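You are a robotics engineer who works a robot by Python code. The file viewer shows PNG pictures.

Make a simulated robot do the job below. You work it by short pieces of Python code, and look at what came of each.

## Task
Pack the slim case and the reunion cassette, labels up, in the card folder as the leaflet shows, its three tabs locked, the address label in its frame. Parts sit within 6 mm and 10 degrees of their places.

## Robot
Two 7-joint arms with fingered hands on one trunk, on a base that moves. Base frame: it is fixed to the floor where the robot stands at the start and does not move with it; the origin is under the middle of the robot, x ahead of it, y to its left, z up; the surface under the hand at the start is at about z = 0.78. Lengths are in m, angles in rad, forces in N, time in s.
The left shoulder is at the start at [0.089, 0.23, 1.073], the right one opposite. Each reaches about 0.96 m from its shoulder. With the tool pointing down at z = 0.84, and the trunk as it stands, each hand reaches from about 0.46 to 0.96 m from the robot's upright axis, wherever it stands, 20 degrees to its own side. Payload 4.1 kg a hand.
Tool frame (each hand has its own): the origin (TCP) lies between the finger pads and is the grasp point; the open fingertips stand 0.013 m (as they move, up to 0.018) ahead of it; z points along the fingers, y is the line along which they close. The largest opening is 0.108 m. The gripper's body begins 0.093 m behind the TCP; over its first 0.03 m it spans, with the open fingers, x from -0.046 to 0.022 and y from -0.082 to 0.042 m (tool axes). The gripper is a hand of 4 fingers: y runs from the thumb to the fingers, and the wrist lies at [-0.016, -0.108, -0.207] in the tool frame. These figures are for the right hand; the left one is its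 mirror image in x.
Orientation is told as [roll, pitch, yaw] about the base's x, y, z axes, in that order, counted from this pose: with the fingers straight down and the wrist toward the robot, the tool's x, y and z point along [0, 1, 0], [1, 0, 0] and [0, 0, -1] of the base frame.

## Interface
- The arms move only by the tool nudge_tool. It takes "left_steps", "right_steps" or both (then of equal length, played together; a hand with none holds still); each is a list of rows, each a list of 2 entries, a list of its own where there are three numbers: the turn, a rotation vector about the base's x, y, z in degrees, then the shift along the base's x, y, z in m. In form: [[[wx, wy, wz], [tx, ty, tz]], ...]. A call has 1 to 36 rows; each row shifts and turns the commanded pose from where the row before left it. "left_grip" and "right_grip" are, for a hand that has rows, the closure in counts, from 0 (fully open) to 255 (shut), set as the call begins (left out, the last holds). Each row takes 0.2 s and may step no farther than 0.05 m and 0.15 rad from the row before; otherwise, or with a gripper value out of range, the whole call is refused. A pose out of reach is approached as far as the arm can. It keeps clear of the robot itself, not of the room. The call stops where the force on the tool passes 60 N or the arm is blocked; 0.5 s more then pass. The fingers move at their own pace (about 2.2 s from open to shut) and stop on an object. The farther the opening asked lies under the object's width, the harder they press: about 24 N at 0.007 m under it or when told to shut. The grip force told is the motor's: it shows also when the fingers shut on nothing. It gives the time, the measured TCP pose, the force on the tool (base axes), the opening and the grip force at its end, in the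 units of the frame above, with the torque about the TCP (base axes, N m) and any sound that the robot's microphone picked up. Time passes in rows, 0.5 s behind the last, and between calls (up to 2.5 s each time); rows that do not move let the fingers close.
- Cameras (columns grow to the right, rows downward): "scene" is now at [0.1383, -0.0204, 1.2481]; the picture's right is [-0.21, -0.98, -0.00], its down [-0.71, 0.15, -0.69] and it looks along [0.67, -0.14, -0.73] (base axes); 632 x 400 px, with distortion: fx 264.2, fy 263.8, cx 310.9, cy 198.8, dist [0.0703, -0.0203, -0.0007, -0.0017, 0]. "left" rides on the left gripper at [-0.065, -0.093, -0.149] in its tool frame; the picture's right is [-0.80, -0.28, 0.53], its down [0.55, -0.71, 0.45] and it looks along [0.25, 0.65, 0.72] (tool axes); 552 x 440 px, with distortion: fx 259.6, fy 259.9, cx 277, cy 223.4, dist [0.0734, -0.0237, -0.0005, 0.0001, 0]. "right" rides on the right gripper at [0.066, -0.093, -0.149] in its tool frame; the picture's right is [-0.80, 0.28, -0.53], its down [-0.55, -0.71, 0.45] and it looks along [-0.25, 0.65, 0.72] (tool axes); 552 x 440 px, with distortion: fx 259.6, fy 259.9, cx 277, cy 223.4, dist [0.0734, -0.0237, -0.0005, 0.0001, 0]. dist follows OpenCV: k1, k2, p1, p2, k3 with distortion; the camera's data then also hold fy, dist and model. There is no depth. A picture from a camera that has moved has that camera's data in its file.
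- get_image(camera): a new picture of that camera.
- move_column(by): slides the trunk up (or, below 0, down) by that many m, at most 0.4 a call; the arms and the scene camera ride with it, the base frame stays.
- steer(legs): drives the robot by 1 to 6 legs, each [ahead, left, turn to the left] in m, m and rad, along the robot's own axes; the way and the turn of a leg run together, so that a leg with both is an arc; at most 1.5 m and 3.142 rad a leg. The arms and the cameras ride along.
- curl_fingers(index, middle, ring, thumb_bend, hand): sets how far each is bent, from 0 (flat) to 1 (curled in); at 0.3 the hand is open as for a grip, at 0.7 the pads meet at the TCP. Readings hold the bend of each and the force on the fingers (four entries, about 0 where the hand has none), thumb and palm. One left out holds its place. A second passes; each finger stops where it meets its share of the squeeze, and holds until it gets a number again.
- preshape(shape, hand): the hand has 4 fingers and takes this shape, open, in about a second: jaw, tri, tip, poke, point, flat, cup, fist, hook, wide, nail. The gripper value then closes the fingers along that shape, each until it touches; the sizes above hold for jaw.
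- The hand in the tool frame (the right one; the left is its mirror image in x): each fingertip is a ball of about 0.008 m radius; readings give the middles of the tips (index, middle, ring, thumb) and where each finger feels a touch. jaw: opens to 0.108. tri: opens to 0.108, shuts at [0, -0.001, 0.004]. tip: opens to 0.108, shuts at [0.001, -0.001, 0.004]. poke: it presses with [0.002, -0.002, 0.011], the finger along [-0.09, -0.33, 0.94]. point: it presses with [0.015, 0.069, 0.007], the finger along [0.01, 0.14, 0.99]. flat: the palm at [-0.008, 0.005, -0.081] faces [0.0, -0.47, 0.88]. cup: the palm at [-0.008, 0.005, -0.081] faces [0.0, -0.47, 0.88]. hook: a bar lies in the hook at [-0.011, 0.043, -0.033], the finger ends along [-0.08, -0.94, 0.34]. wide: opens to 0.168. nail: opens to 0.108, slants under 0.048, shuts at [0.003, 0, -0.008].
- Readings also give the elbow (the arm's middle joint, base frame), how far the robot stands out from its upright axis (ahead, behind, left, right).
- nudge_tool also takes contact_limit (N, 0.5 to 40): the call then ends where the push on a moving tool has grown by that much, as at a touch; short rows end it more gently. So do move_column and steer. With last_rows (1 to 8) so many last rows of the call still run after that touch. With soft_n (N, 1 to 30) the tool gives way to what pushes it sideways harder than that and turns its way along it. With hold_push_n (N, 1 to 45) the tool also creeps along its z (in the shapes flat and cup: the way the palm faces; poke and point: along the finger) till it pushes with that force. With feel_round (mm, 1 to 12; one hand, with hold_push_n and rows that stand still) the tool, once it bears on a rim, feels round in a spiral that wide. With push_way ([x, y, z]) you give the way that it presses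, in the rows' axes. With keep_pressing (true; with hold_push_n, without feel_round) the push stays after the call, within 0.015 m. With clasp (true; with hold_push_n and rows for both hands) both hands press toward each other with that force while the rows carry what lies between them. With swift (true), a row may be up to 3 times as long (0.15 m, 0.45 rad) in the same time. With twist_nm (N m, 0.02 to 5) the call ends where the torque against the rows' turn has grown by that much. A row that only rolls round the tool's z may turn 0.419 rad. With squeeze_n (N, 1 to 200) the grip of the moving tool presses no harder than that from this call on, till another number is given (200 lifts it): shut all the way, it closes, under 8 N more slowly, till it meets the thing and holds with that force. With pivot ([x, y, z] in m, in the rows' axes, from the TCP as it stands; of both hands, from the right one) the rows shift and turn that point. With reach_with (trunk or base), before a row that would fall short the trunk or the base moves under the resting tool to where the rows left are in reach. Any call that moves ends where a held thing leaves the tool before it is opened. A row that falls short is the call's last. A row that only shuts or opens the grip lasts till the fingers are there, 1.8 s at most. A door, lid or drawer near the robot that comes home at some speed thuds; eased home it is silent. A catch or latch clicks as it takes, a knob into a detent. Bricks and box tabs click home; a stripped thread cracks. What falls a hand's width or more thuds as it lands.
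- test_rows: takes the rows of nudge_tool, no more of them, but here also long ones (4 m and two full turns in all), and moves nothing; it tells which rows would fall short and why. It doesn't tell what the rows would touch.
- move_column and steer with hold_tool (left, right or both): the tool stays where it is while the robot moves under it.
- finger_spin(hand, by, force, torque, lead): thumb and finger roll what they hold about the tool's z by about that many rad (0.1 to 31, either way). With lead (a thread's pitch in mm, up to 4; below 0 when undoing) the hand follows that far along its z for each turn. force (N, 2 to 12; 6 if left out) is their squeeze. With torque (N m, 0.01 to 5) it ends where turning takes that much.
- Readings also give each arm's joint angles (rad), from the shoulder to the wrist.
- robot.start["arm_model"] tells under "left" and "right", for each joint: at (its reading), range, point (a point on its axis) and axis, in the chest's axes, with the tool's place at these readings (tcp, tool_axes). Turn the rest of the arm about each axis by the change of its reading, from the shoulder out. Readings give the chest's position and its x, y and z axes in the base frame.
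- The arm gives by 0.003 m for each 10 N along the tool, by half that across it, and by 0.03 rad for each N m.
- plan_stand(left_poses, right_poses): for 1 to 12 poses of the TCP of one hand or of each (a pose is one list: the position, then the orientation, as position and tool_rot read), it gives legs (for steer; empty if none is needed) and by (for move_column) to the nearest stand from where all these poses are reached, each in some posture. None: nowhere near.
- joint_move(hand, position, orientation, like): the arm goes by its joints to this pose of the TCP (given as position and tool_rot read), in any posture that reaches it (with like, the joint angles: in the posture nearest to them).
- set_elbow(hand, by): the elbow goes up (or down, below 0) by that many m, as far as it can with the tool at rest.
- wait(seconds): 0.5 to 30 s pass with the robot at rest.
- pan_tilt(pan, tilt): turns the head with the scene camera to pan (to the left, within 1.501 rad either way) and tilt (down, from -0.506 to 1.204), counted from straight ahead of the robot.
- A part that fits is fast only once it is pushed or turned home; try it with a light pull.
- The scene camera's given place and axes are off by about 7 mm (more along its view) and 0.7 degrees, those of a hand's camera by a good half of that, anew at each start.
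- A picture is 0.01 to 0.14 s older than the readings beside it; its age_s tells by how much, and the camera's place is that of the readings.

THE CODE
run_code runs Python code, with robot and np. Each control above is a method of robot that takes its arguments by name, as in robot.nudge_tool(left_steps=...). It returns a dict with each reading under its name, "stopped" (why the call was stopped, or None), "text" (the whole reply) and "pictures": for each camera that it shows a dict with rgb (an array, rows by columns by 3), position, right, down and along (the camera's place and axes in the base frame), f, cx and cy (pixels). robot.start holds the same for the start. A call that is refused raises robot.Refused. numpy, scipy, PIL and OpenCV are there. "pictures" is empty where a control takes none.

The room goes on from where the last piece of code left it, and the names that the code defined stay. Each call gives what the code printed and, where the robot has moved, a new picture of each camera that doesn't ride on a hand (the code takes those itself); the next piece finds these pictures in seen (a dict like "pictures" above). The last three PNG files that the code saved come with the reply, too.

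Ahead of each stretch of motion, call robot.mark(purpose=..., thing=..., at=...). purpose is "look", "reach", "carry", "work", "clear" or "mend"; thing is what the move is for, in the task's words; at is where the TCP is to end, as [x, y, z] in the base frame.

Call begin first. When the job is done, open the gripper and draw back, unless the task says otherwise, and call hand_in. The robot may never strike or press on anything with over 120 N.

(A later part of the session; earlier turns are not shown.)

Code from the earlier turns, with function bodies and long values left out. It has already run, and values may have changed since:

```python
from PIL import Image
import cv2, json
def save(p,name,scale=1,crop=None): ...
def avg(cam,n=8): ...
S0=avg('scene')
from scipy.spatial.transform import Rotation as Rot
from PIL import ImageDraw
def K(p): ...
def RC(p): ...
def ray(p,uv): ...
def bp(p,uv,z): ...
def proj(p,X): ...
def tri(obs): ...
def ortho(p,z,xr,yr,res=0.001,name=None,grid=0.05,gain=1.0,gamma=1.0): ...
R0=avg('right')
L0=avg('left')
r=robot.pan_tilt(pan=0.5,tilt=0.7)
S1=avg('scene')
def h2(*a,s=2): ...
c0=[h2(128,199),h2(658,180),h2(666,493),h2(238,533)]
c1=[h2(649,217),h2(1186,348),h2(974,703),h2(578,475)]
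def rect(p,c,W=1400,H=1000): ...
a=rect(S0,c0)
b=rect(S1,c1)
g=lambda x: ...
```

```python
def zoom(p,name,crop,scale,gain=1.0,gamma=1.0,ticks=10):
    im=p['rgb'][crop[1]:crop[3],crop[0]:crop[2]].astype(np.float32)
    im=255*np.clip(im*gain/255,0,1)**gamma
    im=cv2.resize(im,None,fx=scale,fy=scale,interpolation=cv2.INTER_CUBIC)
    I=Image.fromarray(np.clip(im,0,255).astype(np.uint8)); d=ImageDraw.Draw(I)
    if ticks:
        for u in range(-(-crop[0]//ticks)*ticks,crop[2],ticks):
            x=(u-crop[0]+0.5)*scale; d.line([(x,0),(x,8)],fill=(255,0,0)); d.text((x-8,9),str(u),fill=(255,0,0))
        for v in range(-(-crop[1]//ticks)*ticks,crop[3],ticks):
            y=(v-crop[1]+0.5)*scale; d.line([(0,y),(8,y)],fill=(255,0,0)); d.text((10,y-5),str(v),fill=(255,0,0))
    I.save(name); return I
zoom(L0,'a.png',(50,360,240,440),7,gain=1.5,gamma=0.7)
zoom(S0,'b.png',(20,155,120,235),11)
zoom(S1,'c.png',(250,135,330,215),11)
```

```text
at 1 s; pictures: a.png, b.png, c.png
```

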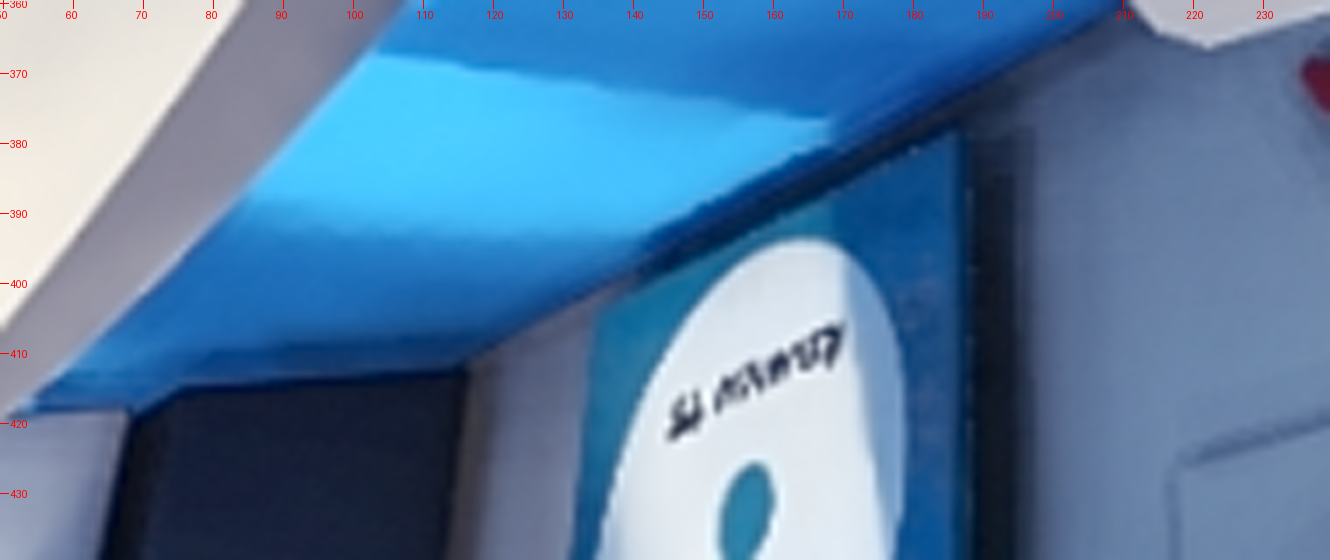

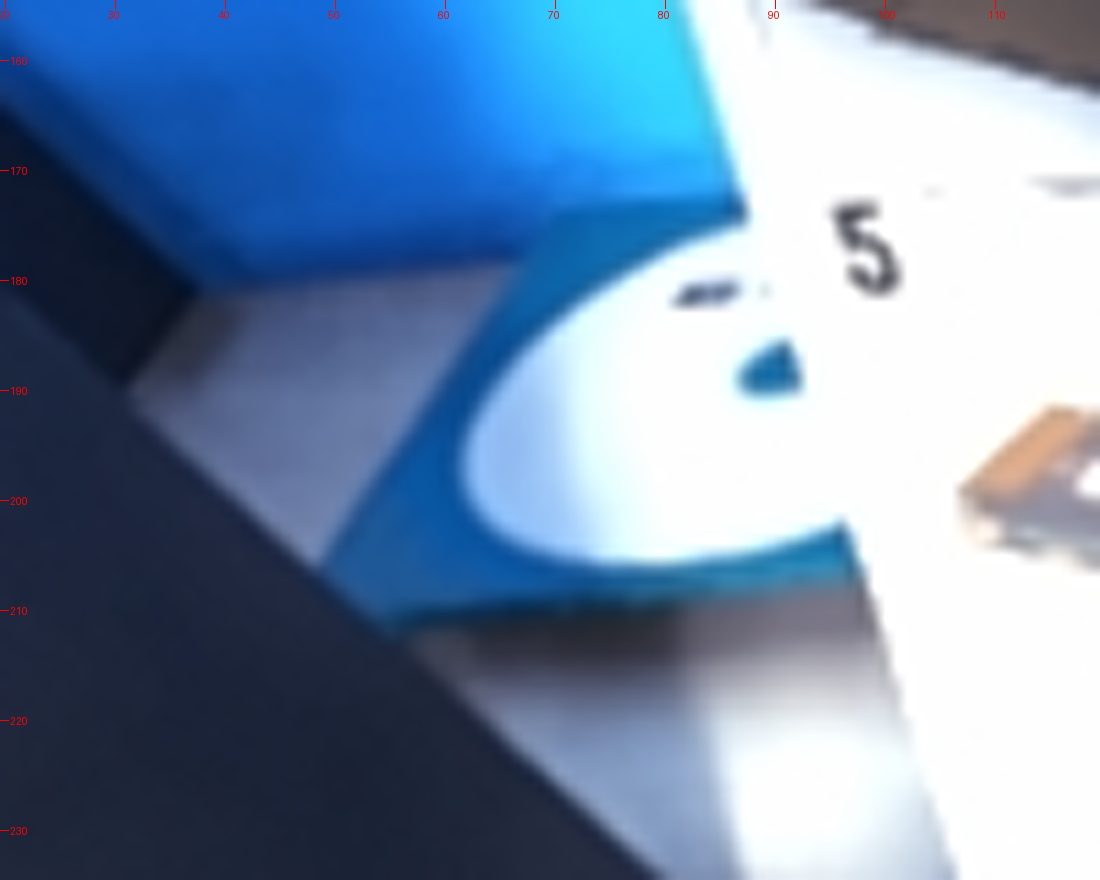

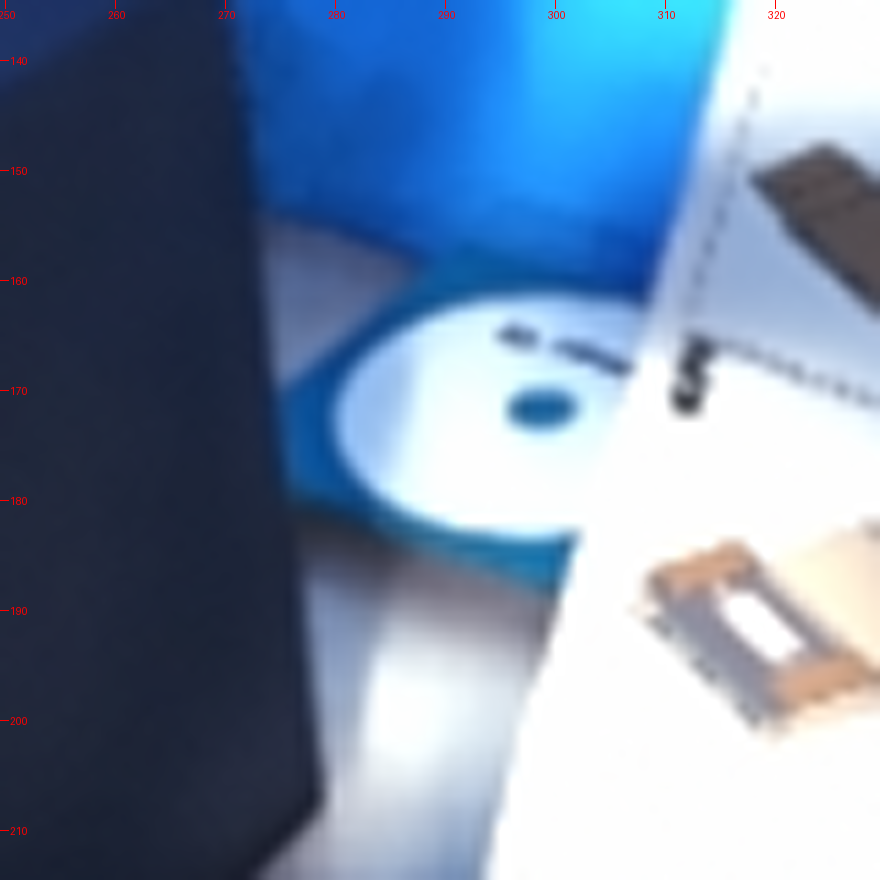

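```python
print('disc',tri([(L0,(156,432)),(S0,(90,188)),(S1,(298.7,171.6))]))
print('far left corner',tri([(L0,(134.5,404)),(S0,(70,174)),(S1,(292,157))]))
zoom(R0,'a.png',(0,80,260,310),5,gain=1.6,gamma=0.8)
zoom(S0,'b.png',(325,135,445,235),10)
zoom(L0,'c.png',(440,200,552,380),6,gain=1.5,gamma=0.8)
```

```text
disc (array([0.69272821, 0.38759884, 0.80414626]), [array([-2.1, -0.2]), array([-1.1, -0.6]), array([0.7, 1.8])])
far left corner (array([0.75710419, 0.45089012, 0.80315089]), [array([-1.1, -0.2]), array([-1.7, -0.6]), array([0.7, 1.4])])
at 1 s; pictures: a.png, b.png, c.png
```

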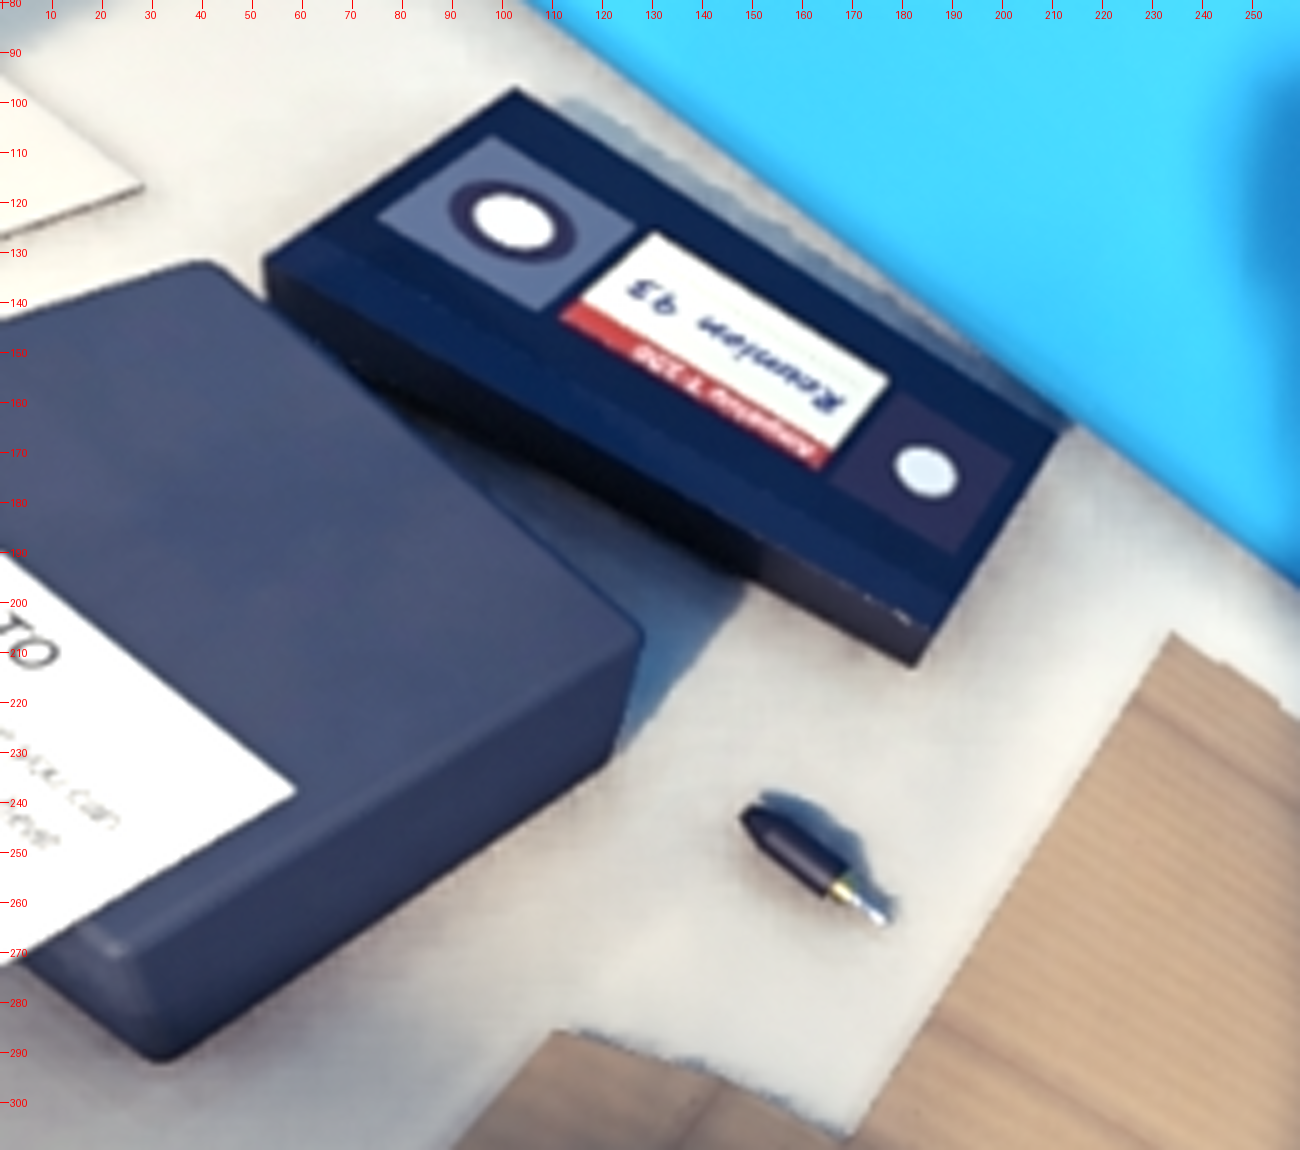

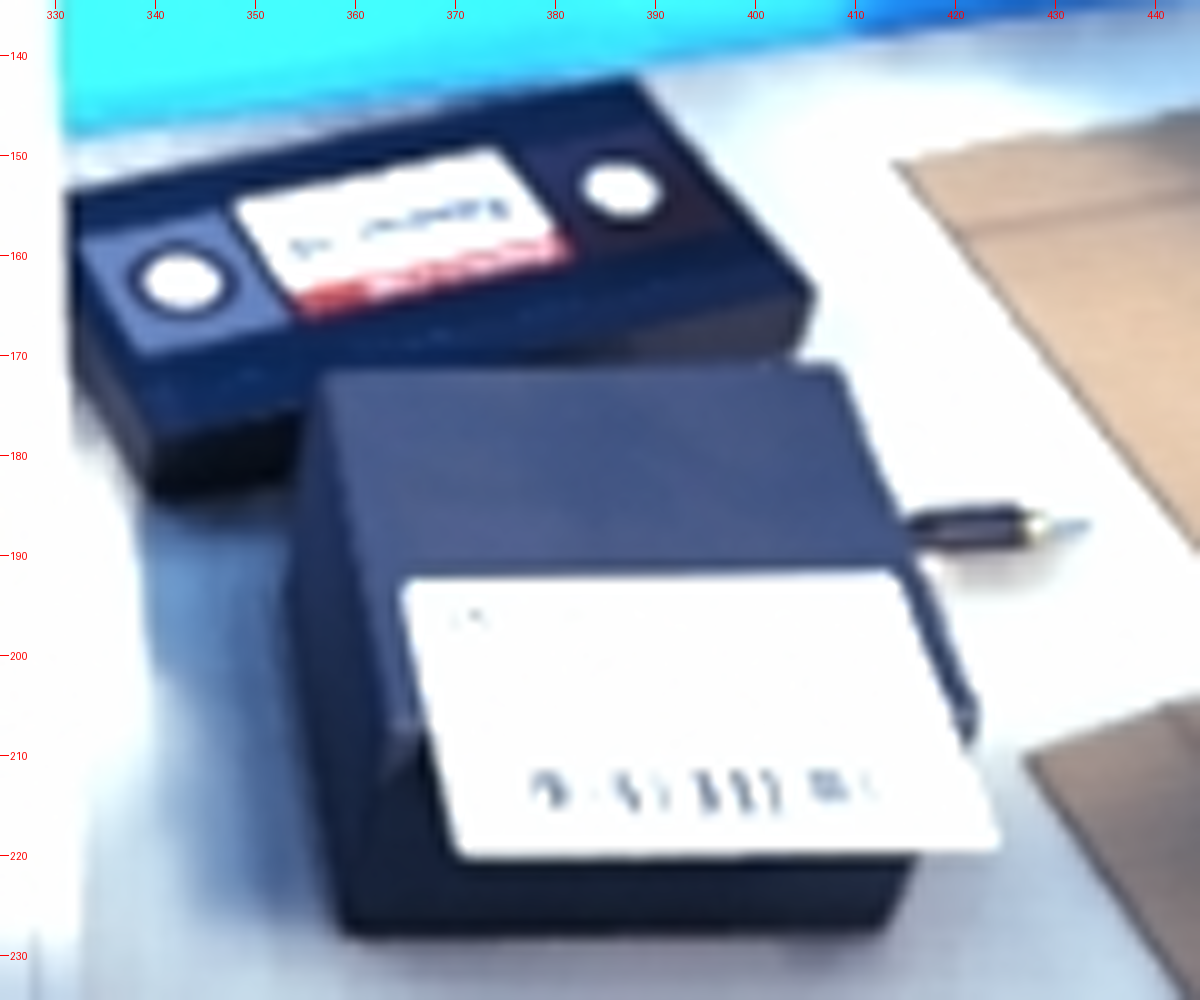

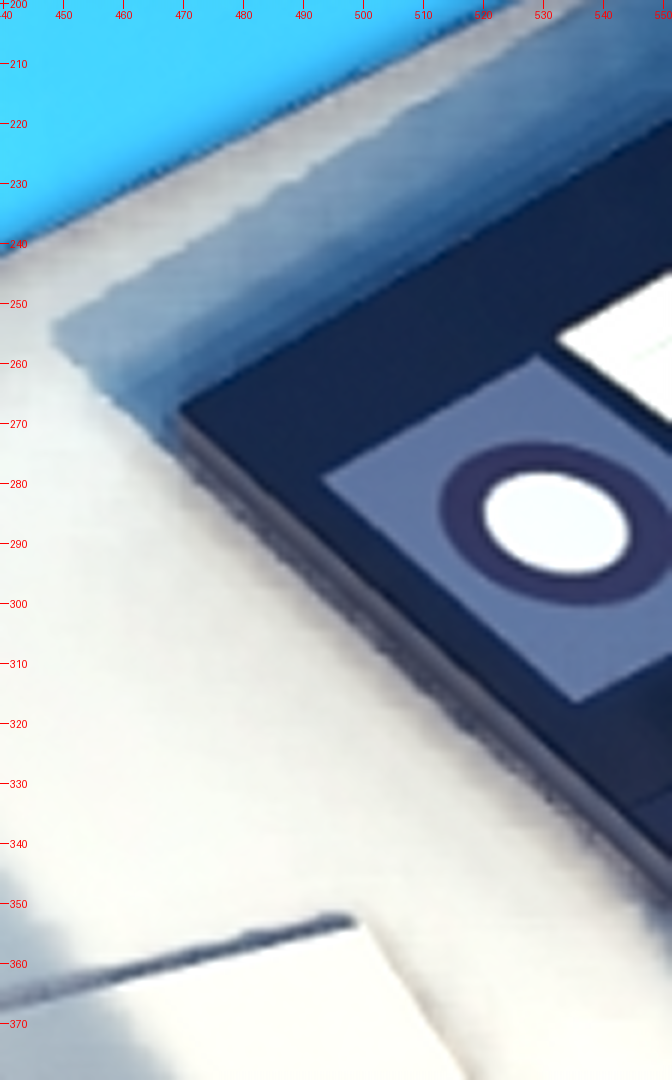

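```python
from scipy.optimize import least_squares
CAL={'scene':np.zeros(6),'left':np.zeros(6),'right':np.zeros(6)}
S0['cam']='scene';S1['cam']='scene';L0['cam']='left';R0['cam']='right'
def cor(p,c=None):
    c=CAL[p['cam']] if c is None else c
    raw=p.get('raw',p)
    M=RC(raw); q=dict(p); q['raw']={k:raw[k] for k in('position','right','down','along')}
    q['position']=np.array(raw['position'])+c[:3]@M
    M2=Rot.from_rotvec(c[3:]).as_matrix().T@M
    q['right'],q['down'],q['along']=M2
    return q
def avg(cam,n=6):
    ps=[robot.get_image(camera=cam)['pictures'][cam] for i in range(n)]
    p=dict(ps[-1]); p['rgb']=np.mean([q['rgb'].astype(float) for q in ps],0); p['cam']=cam
    return cor(p)
V={'S0':S0,'S1':S1,'L0':L0,'R0':R0}
OBS={
'reelL':{'L0':(532,286.5),'R0':(102.3,124),'S0':(342.7,162.7),'S1':(548.7,260.7)},
'reelR':{'R0':(184.7,174),'S0':(386.6,153.4)},
'clabFL':{'L0':(532,256),'R0':(130.3,125.7),'S0':(347.8,154.5),'S1':(561.7,255.3)},
'clabFR':{'R0':(177.3,155.5),'S0':(374.3,149.2)},
'winFL':{'L0':(493,279.3),'R0':(98,106.5),'S0':(332.3,158.3)},
'winNL':{'L0':(535.5,316.7),'R0':(74.8,123),'S0':(338.7,169.8)},
'casFL':{'L0':(469.5,267.3),'R0':(102.7,96.8)},
'casFR':{'R0':(212,165),'S0':(388,142)},
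'casNRb':{'R0':(182.3,213),'S0':(404,170)},
'foot':{'L0':(499,353),'R0':(28.7,116.7)},
'alabFR':{'R0':(59,237.5),'S0':(414,191.3)},
'fFL':{'R0':(233.7,205.7),'S0':(413.5,150.7)},
'flapFL':{'R0':(110.5,285.5),'S0':(426.6,210.3)},
'fin':{'R0':(169.5,307),'S0':(454.3,202.7)},
'flapNL':{'R0':(20.5,390),'S0':(455.3,252)},
'disc':{'L0':(156,432),'S0':(90,188),'S1':(298.7,171.6)},
'scFL':{'L0':(134.5,404),'S0':(70,174),'S1':(292,157)},
}
for i,(a,b) in enumerate(zip(c0,c1)): OBS['leaf%d'%i]={'S0':tuple(a),'S1':tuple(b)}
PRI=[]  # extra constraints: functions of P -> residual list
def BA(verbose=True):
    names=list(OBS); cams=list(CAL)
    X0=[tri([(cor(V[v]),np.array(uv)) for v,uv in OBS[n].items()])[0] for n in names]
    x0=np.r_[np.concatenate([CAL[c] for c in cams]),np.ravel(X0)]
    sig={'scene':np.array([.004,.004,.007,.008,.008,.008]),'left':np.array([.0025,.0025,.004,.005,.005,.005]),'right':np.array([.0025,.0025,.004,.005,.005,.005])}
    byv={v:[(i,OBS[n][v]) for i,n in enumerate(names) if v in OBS[n]] for v in V}
    def f(x):
        C={c:x[6*i:6*i+6] for i,c in enumerate(cams)}; X=x[18:].reshape(-1,3); res=[]
        for v,l in byv.items():
            if not l: continue
            q=cor(V[v],C[V[v]['cam']]); res.append(((proj(q,X[[i for i,_ in l]])-np.array([u for _,u in l]))/0.6).ravel())
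        for c in cams: res.append(C[c]/sig[c])
        P=dict(zip(names,X))
        for g in PRI: res.append(np.atleast_1d(g(P)))
        return np.concatenate(res)
    s=least_squares(f,x0,loss='soft_l1',f_scale=2,x_scale=0.01)
    for i,c in enumerate(cams): CAL[c]=s.x[6*i:6*i+6]
    P=dict(zip(names,s.x[18:].reshape(-1,3)))
    for v in V: V[v]=cor(V[v])
    if verbose:
        print({c:np.round(CAL[c],4) for c in cams},'cost',s.cost)
        for n in names: print(n,np.round(P[n],4),{v:np.round(proj(V[v],P[n])[0]-uv,1).tolist() for v,uv in OBS[n].items()})
    return P
P=BA()
```

```text
{'scene': array([ 0.0027, -0.0011, -0.0073, -0.0079,  0.0005,  0.0109]), 'left': array([-0.0024, -0.0007,  0.0035,  0.0005, -0.0036, -0.0007]), 'right': array([-0.0016,  0.0029, -0.0024, -0.0048, -0.0038, -0.0046])} cost 10.550027689791564
reelL [ 0.6496 -0.2188  0.8076] {'L0': [-0.1, 0.1], 'R0': [0.0, 0.2], 'S0': [-0.0, -0.0], 'S1': [0.2, -0.2]}
reelR [ 0.6587 -0.3459  0.8078] {'R0': [0.0, -0.1], 'S0': [0.1, 0.2]}
clabFL [ 0.6765 -0.242   0.8085] {'L0': [-0.1, -0.1], 'R0': [-0.3, 0.1], 'S0': [0.2, 0.5], 'S1': [0.3, -0.2]}
clabFR [ 0.6807 -0.3191  0.8101] {'R0': [0.1, -0.2], 'S0': [0.1, 0.3]}
winFL [ 0.6719 -0.1962  0.8085] {'L0': [0.1, -0.2], 'R0': [-0.2, 0.0], 'S0': [-0.1, 0.2]}
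winNL [ 0.624  -0.1997  0.8083] {'L0': [0.0, -0.1], 'R0': [-0.0, 0.1], 'S0': [-0.2, -0.0]}
casFL [ 0.6949 -0.1869  0.8069] {'L0': [0.0, -0.0], 'R0': [-0.0, 0.0]}
casFR [ 0.7088 -0.3704  0.8091] {'R0': [-0.1, 0.3], 'S0': [-0.2, -0.6]}
casNRb [ 0.6078 -0.3781  0.7848] {'R0': [0.0, -0.1], 'S0': [0.1, 0.2]}
foot [ 0.6088 -0.1515  0.7848] {'L0': [-0.0, 0.2], 'R0': [0.2, -0.1]}
alabFR [ 0.4644 -0.31    0.8614] {'R0': [0.0, -0.1], 'S0': [0.1, 0.1]}
fFL [ 0.6803 -0.4418  0.7845] {'R0': [0.0, -0.0], 'S0': [0.0, 0.1]}
flapFL [ 0.4665 -0.3646  0.7848] {'R0': [0.0, -0.0], 'S0': [0.0, 0.0]}
fin [ 0.4748 -0.4385  0.7843] {'R0': [0.0, 0.1], 'S0': [-0.1, -0.2]}
flapNL [ 0.3543 -0.3628  0.7856] {'R0': [0.0, 0.1], 'S0': [-0.2, -0.1]}
disc [0.6952 0.3882 0.803 ] {'L0': [-0.3, -0.1], 'S0': [0.3, -0.1], 'S1': [-0.2, 0.3]}
scFL [0.7584 0.4495 0.8041] {'L0': [0.3, 0.1], 'S0': [-0.2, -0.2], 'S1': [0.0, -0.2]}
leaf0 [0.6383 0.2794 1.0376] {'S0': [0.0, -0.3], 'S1': [-0.1, 0.4]}
leaf1 [ 0.5744 -0.1502  1.0434] {'S0': [0.0, -0.6], 'S1': [-0.1, 0.4]}
leaf2 [ 0.4257 -0.1305  0.7732] {'S0': [0.1, 0.6], 'S1': [0.2, -0.4]}
leaf3 [0.4767 0.2893 0.7775] {'S0': [-0.0, -0.2], 'S1': [-0.1, 0.2]}
at 1 s; pictures: none, as the robot has not moved
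```

```python
S0,S1,L0,R0=[V[k] for k in('S0','S1','L0','R0')]
a=ortho(S0,0.803,(0.5,0.8),(0.25,0.55),0.0006,grid=0.02); b=ortho(L0,0.803,(0.5,0.8),(0.25,0.55),0.0006,grid=0.02,gain=1.5,gamma=0.7); c=ortho(S1,0.803,(0.5,0.8),(0.25,0.55),0.0006,grid=0.02)
def hcat(ims,name):
    W=sum(i.width for i in ims); H=max(i.height for i in ims); I=Image.new('RGB',(W,H)); x=0
    for i in ims: I.paste(i,(x,0)); x+=i.width
    I.save(name)
hcat([a,b,c],'a.png')
ortho(R0,0.784,(0.32,0.72),(-0.74,-0.34),0.0004,'b.png',gain=1.6,grid=0.02)
ortho(S0,0.784,(0.28,0.72),(-0.74,-0.34),0.0004,'c.png',grid=0.02)
# speaker
print(bp(S0,[(86.5,241),(37,346)],0.782), bp(S1,[(279,207),(225,260)],0.782))
for uv in [(271,131),(199,179)]:
    for z in (0.95,1.0,1.05): print(uv,z,bp(S1,[uv],z))
```

```text
[[0.5511481  0.36408969 0.782     ]
 [0.35261288 0.36971475 0.782     ]] [[0.55353922 0.36749564 0.782     ]
 [0.35445334 0.3764207  0.782     ]]
(271, 131) 0.95 [[0.64175729 0.43189749 0.95      ]]
(271, 131) 1.0 [[0.56038346 0.36886792 1.        ]]
(271, 131) 1.05 [[0.47900964 0.30583834 1.05      ]]
(199, 179) 0.95 [[0.40249288 0.43816209 0.95      ]]
(199, 179) 1.0 [[0.35927181 0.37413357 1.        ]]
(199, 179) 1.05 [[0.31605073 0.31010506 1.05      ]]
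at 1 s; pictures: a.png, b.png, c.png
```

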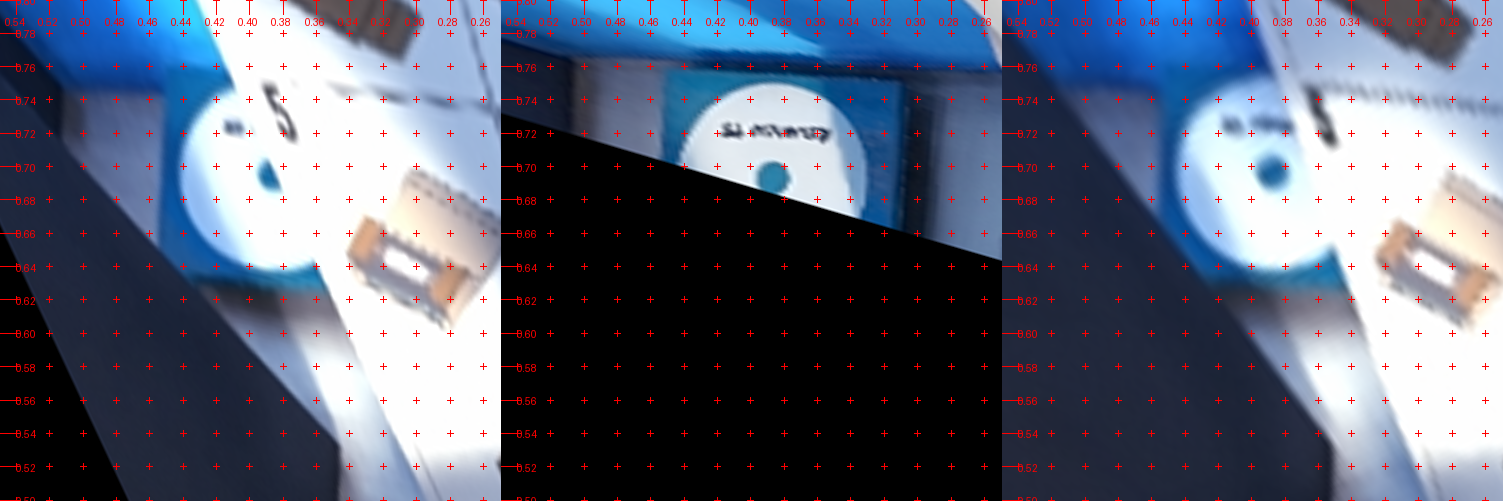

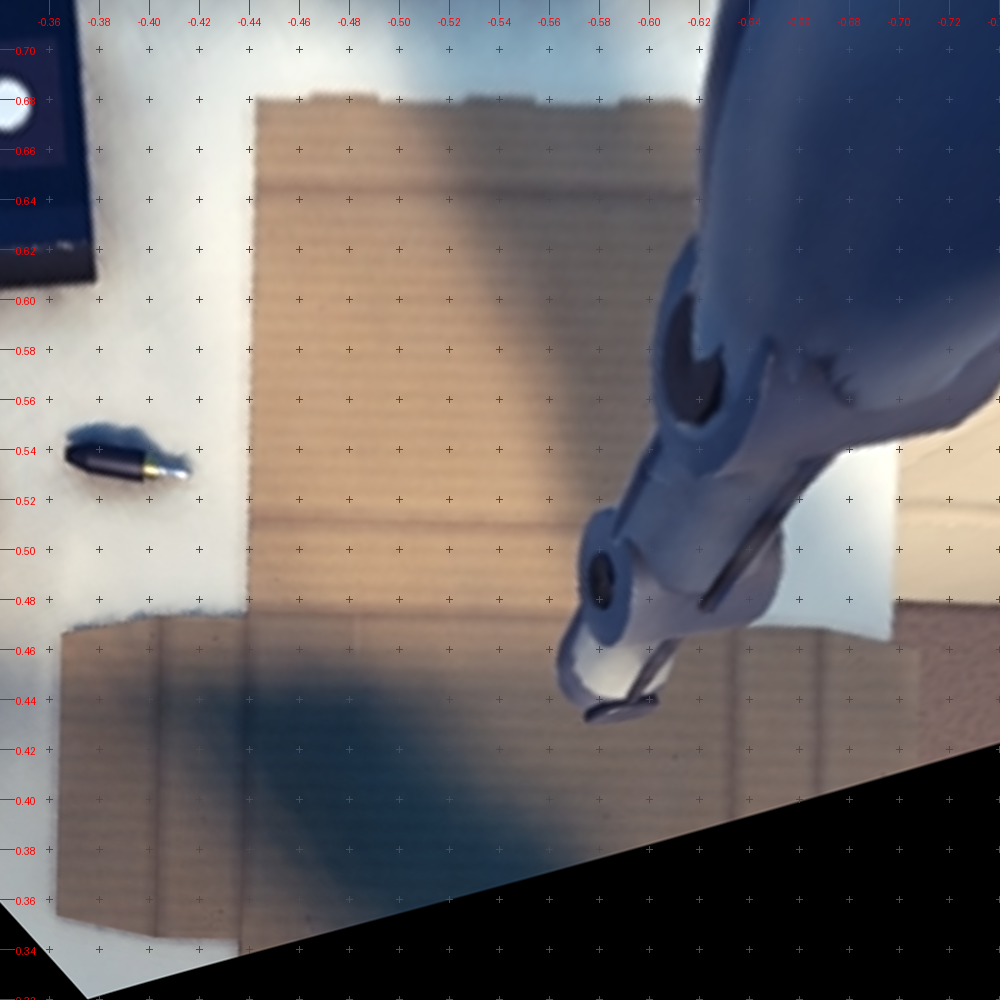

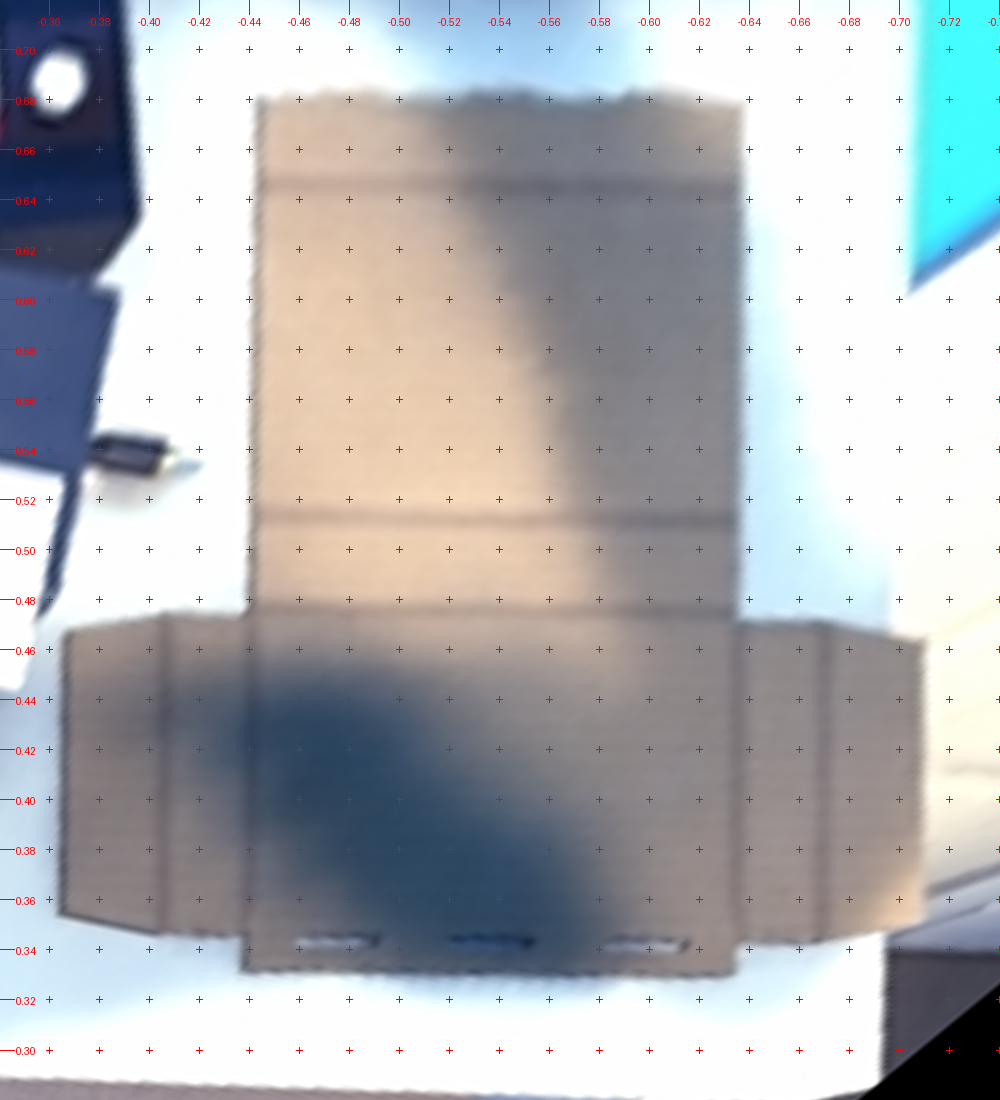

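```python
a=rect(S0,c0,2800,2000); b=rect(S1,c1,2800,2000)
g=lambda x:255*np.clip(x/255,0,1)**1.5
im=np.concatenate([g(a)[330:780,730:2750],g(b)[330:780,730:2750]],0)
save(im,'a.png',0.75)
im=np.concatenate([g(a)[800:1380,50:1400],g(b)[800:1380,50:1400]],0)
save(im,'b.png',1)
print(bp(L0,[(116,412)],0.782))
for z in (0.85,0.88,0.9,0.92,0.95): print(z,bp(L0,[(68,419)],z), bp(S1,[(264.5,110.5)],z))
```

```text
[[0.77450558 0.5411691  0.782     ]]
0.85 [[0.78294857 0.58950501 0.85      ]] [[0.93644912 0.67932459 0.85      ]]
0.88 [[0.76581427 0.52943688 0.88      ]] [[0.87805351 0.63270273 0.88      ]]
0.9 [[0.75439141 0.48939146 0.9       ]] [[0.8391231 0.6016215 0.9      ]]
0.92 [[0.74296854 0.44934604 0.92      ]] [[0.80019269 0.57054026 0.92      ]]
0.95 [[0.72583425 0.38927791 0.95      ]] [[0.74179707 0.5239184  0.95      ]]
at 1 s; pictures: a.png, b.png
```

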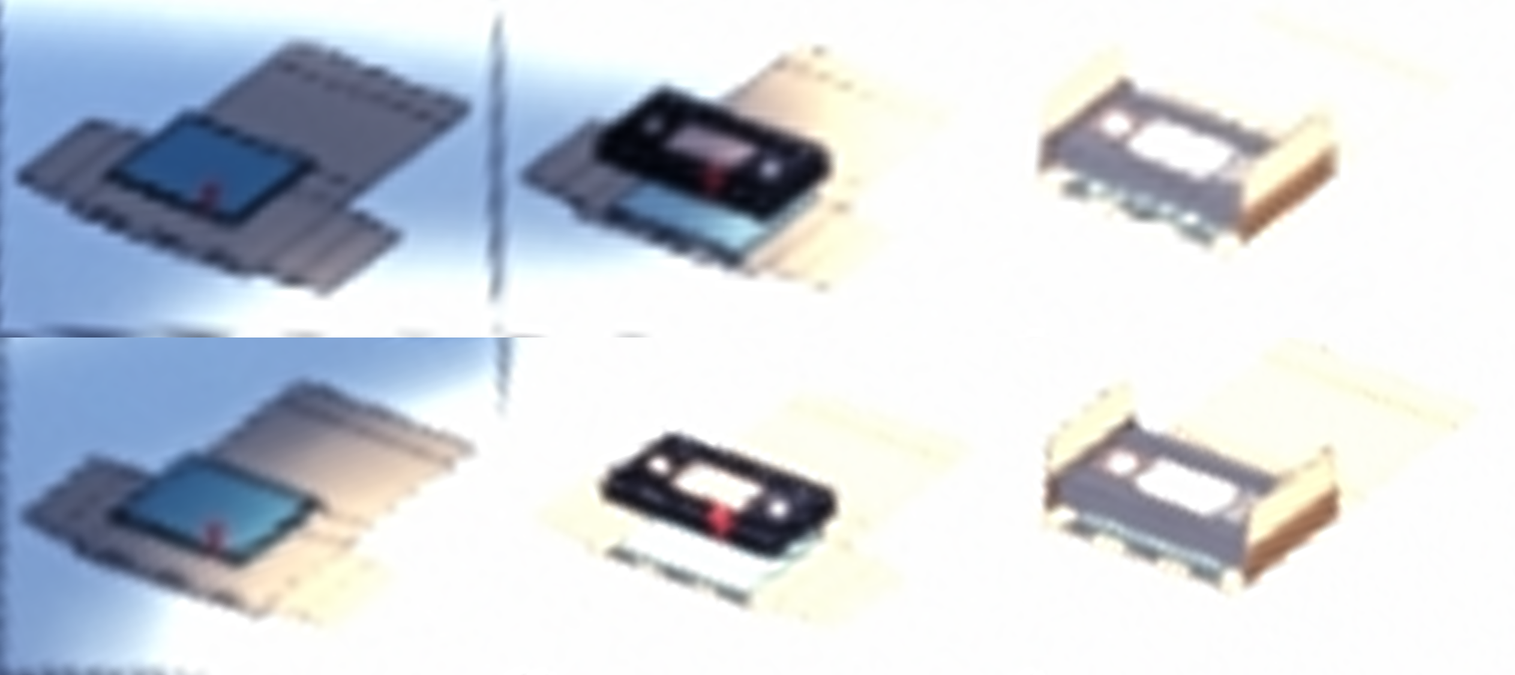

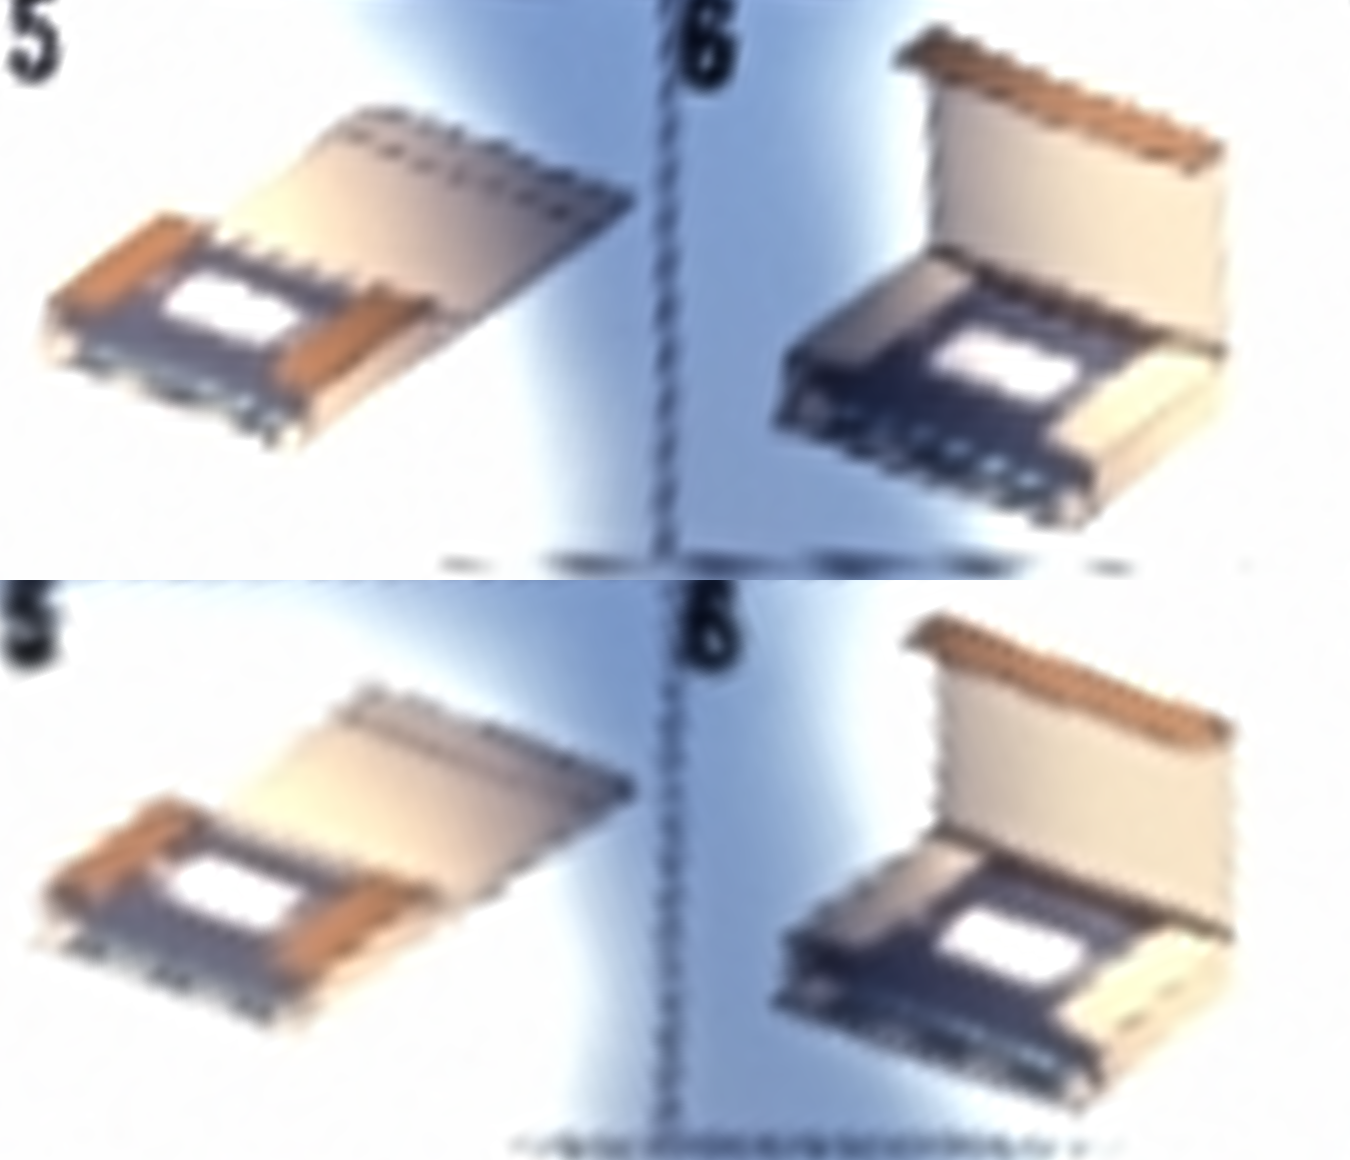

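```python
R00=np.array([[0,1,0],[1,0,0],[0,0,-1.]]).T
def RR(roll=0,pitch=0,yaw=0):  # degrees
    return Rot.from_euler('xyz',[roll,pitch,yaw],degrees=True).as_matrix()@R00
def Rof(rpy): return Rot.from_euler('xyz',rpy).as_matrix()@R00
def rpy(R): return Rot.from_matrix(R@R00.T).as_euler('xyz')
def rv(v,deg=True): return Rot.from_rotvec(np.radians(v) if deg else v).as_matrix()
ST=dict(r)
def upd(r):
    ST.update({k:v for k,v in r.items() if k!='pictures'}); return r
def pose(h): return np.array(ST[h+'_position'],float),Rof(ST[h+'_tool_rot'])
def tips(h):
    p,R=pose(h); return p+np.array(ST[h+'_fingertips'])@R.T
def show(hs=('left','right')):
    print('t',ST['t'],'stopped',ST['stopped'],'base',ST['robot x, y, heading'],'chest',ST['chest position'])
    for h in ([hs] if isinstance(hs,str) else hs):
        print(h,'pos',ST[h+'_position'],'rpy',np.round(np.degrees(ST[h+'_tool_rot']),1),'F',ST[h+'_contact_force'],'M',ST[h+'_moment'],'w',ST[h+'_grip_width'],'gf',ST[h+'_finger_force'],ST[h+'_shape'])
        print('   elbow',ST[h+'_elbow'],'q',ST[h+'_joint angles'],'ff',ST[h+'_finger forces'])
        print('   tips',np.round(tips(h),4).tolist())
    known=('t:','left_position','left_tool_rot','left_contact_force:','left_moment','left_grip_width','left_finger','left_shape','left_bend','left_joint','left_elbow','right_position','right_tool_rot','right_contact_force:','right_moment','right_grip_width','right_finger','right_shape','right_bend','right_joint','right_elbow','trunk travel','robot x','stands out','chest','head pan')
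    for l in ST['text'].split('\n'):
        if not l.startswith(known): print('  >>',l)
def dense(start,wps,blend=0.25):
    # start:(p,R); wps: list of (p,R or None). returns dense lists with rounded corners
    P=[np.array(start[0],float)]; Q=[start[1]]
    for p,R in wps: P.append(np.array(p,float)); Q.append(Q[-1] if R is None else R)
    dp=[P[0]]; dR=[Q[0]]
    for i in range(len(P)-1):
        w=Rot.from_matrix(Q[i+1]@Q[i].T).as_rotvec()
        n=max(2,int(max(np.linalg.norm(P[i+1]-P[i])/0.001,np.linalg.norm(w)/0.004)))
        for k in range(1,n+1):
            dp.append(P[i]+(P[i+1]-P[i])*k/n); dR.append(Rot.from_rotvec(w*k/n).as_matrix()@Q[i])
    return np.array(dp),np.array(dR)
def sample(start,wps,v=0.03,w=0.11,n=None,smooth=20,ease=True):
    dp,dR=dense(start,wps)
    if smooth and len(wps)>1 and len(dp)>6:
        from scipy.ndimage import uniform_filter1d
        k=min(smooth,len(dp)//3)
        def sm(a):
            e=np.concatenate([2*a[0]-a[k:0:-1],a,2*a[-1]-a[-2:-k-2:-1]]); return uniform_filter1d(e,2*(k//2)+1,axis=0)[k:-k]
        dp=sm(dp); dR=Rot.from_matrix(sm(dR)).as_matrix()
    ro=Rot.from_matrix(dR)
    ds=np.maximum(np.linalg.norm(np.diff(dp,axis=0),axis=1)/v,(ro[1:]*ro[:-1].inv()).magnitude()/w)+1e-9
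    s=np.r_[0,np.cumsum(ds)]
    if n is None: n=int(np.ceil(s[-1]+(2 if ease else 0)-1e-6))
    n=max(n,1)
    wt=np.ones(n)
    if ease and n>=5: wt[0]=wt[-1]=0.33; wt[1]=wt[-2]=0.7
    elif ease and n>=3: wt[0]=wt[-1]=0.5
    ss=np.cumsum(wt)/wt.sum()*s[-1]
    from scipy.spatial.transform import Slerp
    ps=np.c_[[np.interp(ss,s,dp[:,i]) for i in range(3)]].T
    Rs=Slerp(s,ro)(np.clip(ss,0,s[-1])).as_matrix()
    return list(zip(ps,Rs))
def torows(start,seq):
    rows=[]; p,R=start
    for q,Q in seq:
        rows.append([np.degrees(Rot.from_matrix(Q@R.T).as_rotvec()).round(4).tolist(),(np.array(q)-p).round(6).tolist()]); p,R=np.array(q),Q
    return rows
def mkrows(left=None,right=None,hold=0,**kw):
    d={h:w for h,w in(('left',left),('right',right)) if w is not None}
    n=kw.pop('n',None) or max(len(sample(pose(h),w,**kw)) for h,w in d.items())
    return {h+'_steps':torows(pose(h),sample(pose(h),w,n=n,**kw))+[[[0,0,0],[0,0,0]]]*hold for h,w in d.items()}
def go(left=None,right=None,hold=0,v=0.03,w=0.11,n=None,smooth=20,ease=True,test=False,quiet=False,**kw):
    rows=mkrows(left,right,hold,v=v,w=w,n=n,smooth=smooth,ease=ease)
    if test:
        t=robot.test_rows(**rows); print(len(list(rows.values())[0]),'rows:',t['text']); return t
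    r=upd(robot.nudge_tool(**rows,**kw))
    if not quiet: show([k[:-6] for k in rows])
    return r
AM=robot.start['arm_model']
def fk(h,q,chest=None,axes=None):
    m=AM[h]; T=np.eye(4); pts=[]
    for i in range(7):
        a=np.array(m['axis'][i]); a=a/np.linalg.norm(a); p=np.array(m['point'][i])
        pts.append((T@np.r_[p,1])[:3])
        Ri=Rot.from_rotvec(a*(q[i]-m['at'][i])).as_matrix(); Ti=np.eye(4); Ti[:3,:3]=Ri; Ti[:3,3]=p-Ri@p; T=T@Ti
    tcp=(T@np.r_[m['tcp'],1])[:3]; R=T[:3,:3]@np.array(m['tool_axes']).T
    c=np.array(ST['chest position'] if chest is None else chest); A=np.array(ST['chest axes'] if axes is None else axes).T
    return c+A@tcp,A@R,c+np.array(pts)@A.T
def ik(h,p,R,q0,chest=None,wreg=0.02):
    lo,hi=np.array(AM[h]['range']).T
    def f(q):
        t,Q,_=fk(h,q,chest); return np.r_[(t-p)*10,Rot.from_matrix(Q@R.T).as_rotvec()*2,wreg*(q-q0)]
    s=least_squares(f,np.clip(q0,lo+1e-3,hi-1e-3),bounds=(lo,hi)); return s.x,np.linalg.norm(s.fun[:6])
def simpath(h,wps,chest=None,q0=None,start=None,every=4):
    q=np.array(ST[h+'_joint angles'] if q0 is None else q0)
    st=start or fk(h,q,chest)[:2]
    seq=sample(st,wps)
    for i,(p,R) in enumerate(seq):
        q,e=ik(h,p,R,q,chest); pts=fk(h,q,chest)[2]
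        if i%every==0 or i==len(seq)-1: print(i,np.round(p,3),'err %.3f'%e,'q',np.round(q,2),'elbow',np.round(pts[3],3),'wrist',np.round(pts[5],3))
    return q
print(fk('left',ST['left_joint angles']))
W=[((0.675,0.0,1.11),RR(yaw=-10)),((0.68,0.40,1.11),RR(yaw=-90)),((0.69,0.39,0.90),None),((0.69,0.381,0.80),None)]
go(left=W,test=True)
simpath('left',W)
```

```text
(array([ 0.66985973, -0.04372955,  1.05463101]), array([[-1.38373360e-03,  1.00002207e+00,  1.85385540e-03],
       [ 1.00000552e+00,  1.35934161e-03,  3.20850895e-04],
       [ 3.24895241e-04,  1.85736968e-03, -1.00002828e+00]]), array([[ 0.0705007 ,  0.1661996 ,  1.0447032 ],
       [ 0.08990497,  0.23043877,  1.07486629],
       [ 0.18659313,  0.2522518 ,  1.1327872 ],
       [ 0.42093964,  0.2729607 ,  1.26503231],
       [ 0.4964889 ,  0.19548833,  1.28620994],
       [ 0.56121095, -0.02770359,  1.26143599],
       [ 0.59442969, -0.02765793,  1.21759745]]))
29 rows: left hand would fall short: row 8, 9, 10, 11, 12, 13, 14, 15, 16, 17, 18 (row 8: joint 7 at its end (1 is at the shoulder); short by 0.005 m and 0.017 rad; another posture of the arm reaches the last pose; with reach_with the robot looks for a place from which the rows are in reach)
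left fingertips at the last pose, as now bent (base frame): [[0.682, 0.321, 0.797], [0.701, 0.321, 0.797], [0.719, 0.32, 0.801], [0.698, 0.443, 0.799]]
0 [ 0.671 -0.038  1.062] err 0.000 q [ 2.04  0.66 -1.51  1.29 -1.6   1.3  -2.07] elbow [0.419 0.28  1.266] wrist [ 0.562 -0.019  1.269]
4 [0.676 0.051 1.11 ] err 0.000 q [ 1.95  0.9  -1.39  1.33 -1.46  1.23 -2.59] elbow [0.399 0.374 1.252] wrist [0.58  0.103 1.317]
8 [0.677 0.17  1.11 ] err 0.386 q [ 1.54  1.04 -0.83  1.41 -1.57  1.41 -3.  ] elbow [0.39  0.461 1.149] wrist [0.576 0.237 1.309]
12 [0.679 0.289 1.11 ] err 1.475 q [ 1.43  1.27 -0.78  1.6  -1.57  1.32 -3.  ] elbow [0.328 0.527 1.141] wrist [0.526 0.308 1.291]
16 [0.681 0.399 1.098] err 2.301 q [ 2.49  1.42 -2.57  1.84 -1.99  0.11 -3.  ] elbow [0.216 0.512 1.304] wrist [0.484 0.383 1.157]
20 [0.686 0.394 0.979] err 0.224 q [ 1.9   0.84 -2.57  0.53 -2.86 -1.73 -1.77] elbow [0.418 0.382 1.205] wrist [0.723 0.522 1.175]
24 [0.69  0.386 0.86 ] err 0.162 q [ 1.81  0.85 -2.57  0.76 -2.86 -1.44 -1.92] elbow [0.423 0.394 1.178] wrist [0.714 0.51  1.057]
27 [0.69  0.381 0.8  ] err 0.088 q [ 1.76  0.83 -2.57  0.82 -2.86 -1.32 -1.97] elbow [0.43  0.392 1.157] wrist [0.709 0.498 1.001]
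at 1 s; pictures: scene
```

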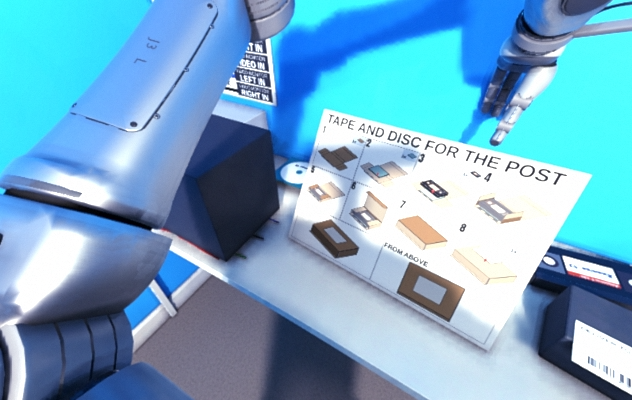

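```python
def family(h,p,R,chest=None,N=60,seed=0):
    rng=np.random.default_rng(seed); lo,hi=np.array(AM[h]['range']).T; out=[]
    for i in range(N):
        q,e=ik(h,np.array(p),R,rng.uniform(lo,hi),chest,wreg=0.001)
        if e<0.003: out.append(q)
    out.sort(key=lambda q:(np.sign(q[5]),fk(h,q,chest)[2][3][2]))
    return out
for q in family('left',(0.69,0.381,0.80),RR(yaw=-90),N=50): print(np.round(q,2),np.round(fk('left',q)[2][3],3))
```

```text
[ 0.89  0.63  0.05  1.16  1.27 -2.01 -1.24] [0.389 0.418 0.897]
[ 0.89  0.67 -0.01  1.17  1.33 -1.97 -1.22] [0.385 0.428 0.902]
[ 0.89  0.67 -0.02  1.17  1.34 -1.96 -1.22] [0.384 0.43  0.902]
[ 0.94  0.9  -0.44  1.18  1.71 -1.7  -1.21] [0.366 0.483 0.954]
[ 0.94  0.91 -0.45  1.18  1.72 -1.69 -1.21] [0.366 0.484 0.956]
[ 1.04  1.01 -0.73  1.17  1.93 -1.54 -1.25] [0.363 0.5   0.998]
[ 1.5   0.24  1.73  0.77 -0.89 -2.01 -2.17] [0.475 0.251 1.034]
[ 1.5   0.24  1.73  0.77 -0.89 -2.01 -2.17] [0.475 0.251 1.034]
[ 1.64  0.33  2.23  0.72 -1.4  -1.81 -2.24] [0.475 0.265 1.085]
[ 1.37  1.11 -1.43  1.11  2.39 -1.3  -1.44] [0.374 0.494 1.088]
[ 1.72  0.42  2.57  0.72 -1.73 -1.67 -2.24] [0.47  0.282 1.115]
[ 0.93  0.62  0.29  0.75 -2.24  2.01  1.44] [0.396 0.416 0.91 ]
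[ 0.93  0.62  0.29  0.75 -2.24  2.01  1.44] [0.396 0.416 0.91 ]
[ 0.93  0.64  0.24  0.75 -2.19  1.99  1.45] [0.395 0.42  0.912]
[ 0.93  0.68  0.12  0.73 -2.07  1.94  1.47] [0.391 0.43  0.918]
[ 0.95  0.8  -0.26  0.71 -1.69  1.8   1.51] [0.382 0.458 0.942]
[ 1.03  0.94 -0.76  0.73 -1.25  1.62  1.5 ] [0.375 0.482 0.98 ]
[ 1.14  1.03 -1.16  0.76 -0.93  1.49  1.44] [0.373 0.492 1.014]
[1.53 0.21 1.99 1.18 1.89 2.01 0.51] [0.475 0.236 1.034]
[1.53 0.21 1.99 1.18 1.89 2.01 0.51] [0.475 0.236 1.034]
[1.53 0.21 1.99 1.18 1.89 2.01 0.51] [0.475 0.236 1.034]
[ 1.29  1.08 -1.58  0.81 -0.6   1.37  1.35] [0.375 0.494 1.054]
[ 1.31  1.08 -1.64  0.82 -0.56  1.36  1.34] [0.376 0.494 1.058]
[ 1.52  1.07 -2.16  0.9  -0.16  1.25  1.18] [0.385 0.479 1.107]
[1.73 0.36 2.44 1.18 1.46 1.7  0.47] [0.471 0.264 1.119]
[ 1.61  1.04 -2.38  0.94  0.02  1.22  1.09] [0.391 0.467 1.127]
[ 1.64  1.02 -2.45  0.96  0.08  1.22  1.06] [0.394 0.462 1.134]
[1.78 0.43 2.57 1.17 1.34 1.61 0.49] [0.467 0.281 1.139]
[1.78 0.43 2.57 1.17 1.34 1.61 0.49] [0.467 0.281 1.139]
[ 1.68  1.   -2.57  0.98  0.18  1.21  1.  ] [0.398 0.452 1.144]
at 1 s; pictures: none, as the robot has not moved
```

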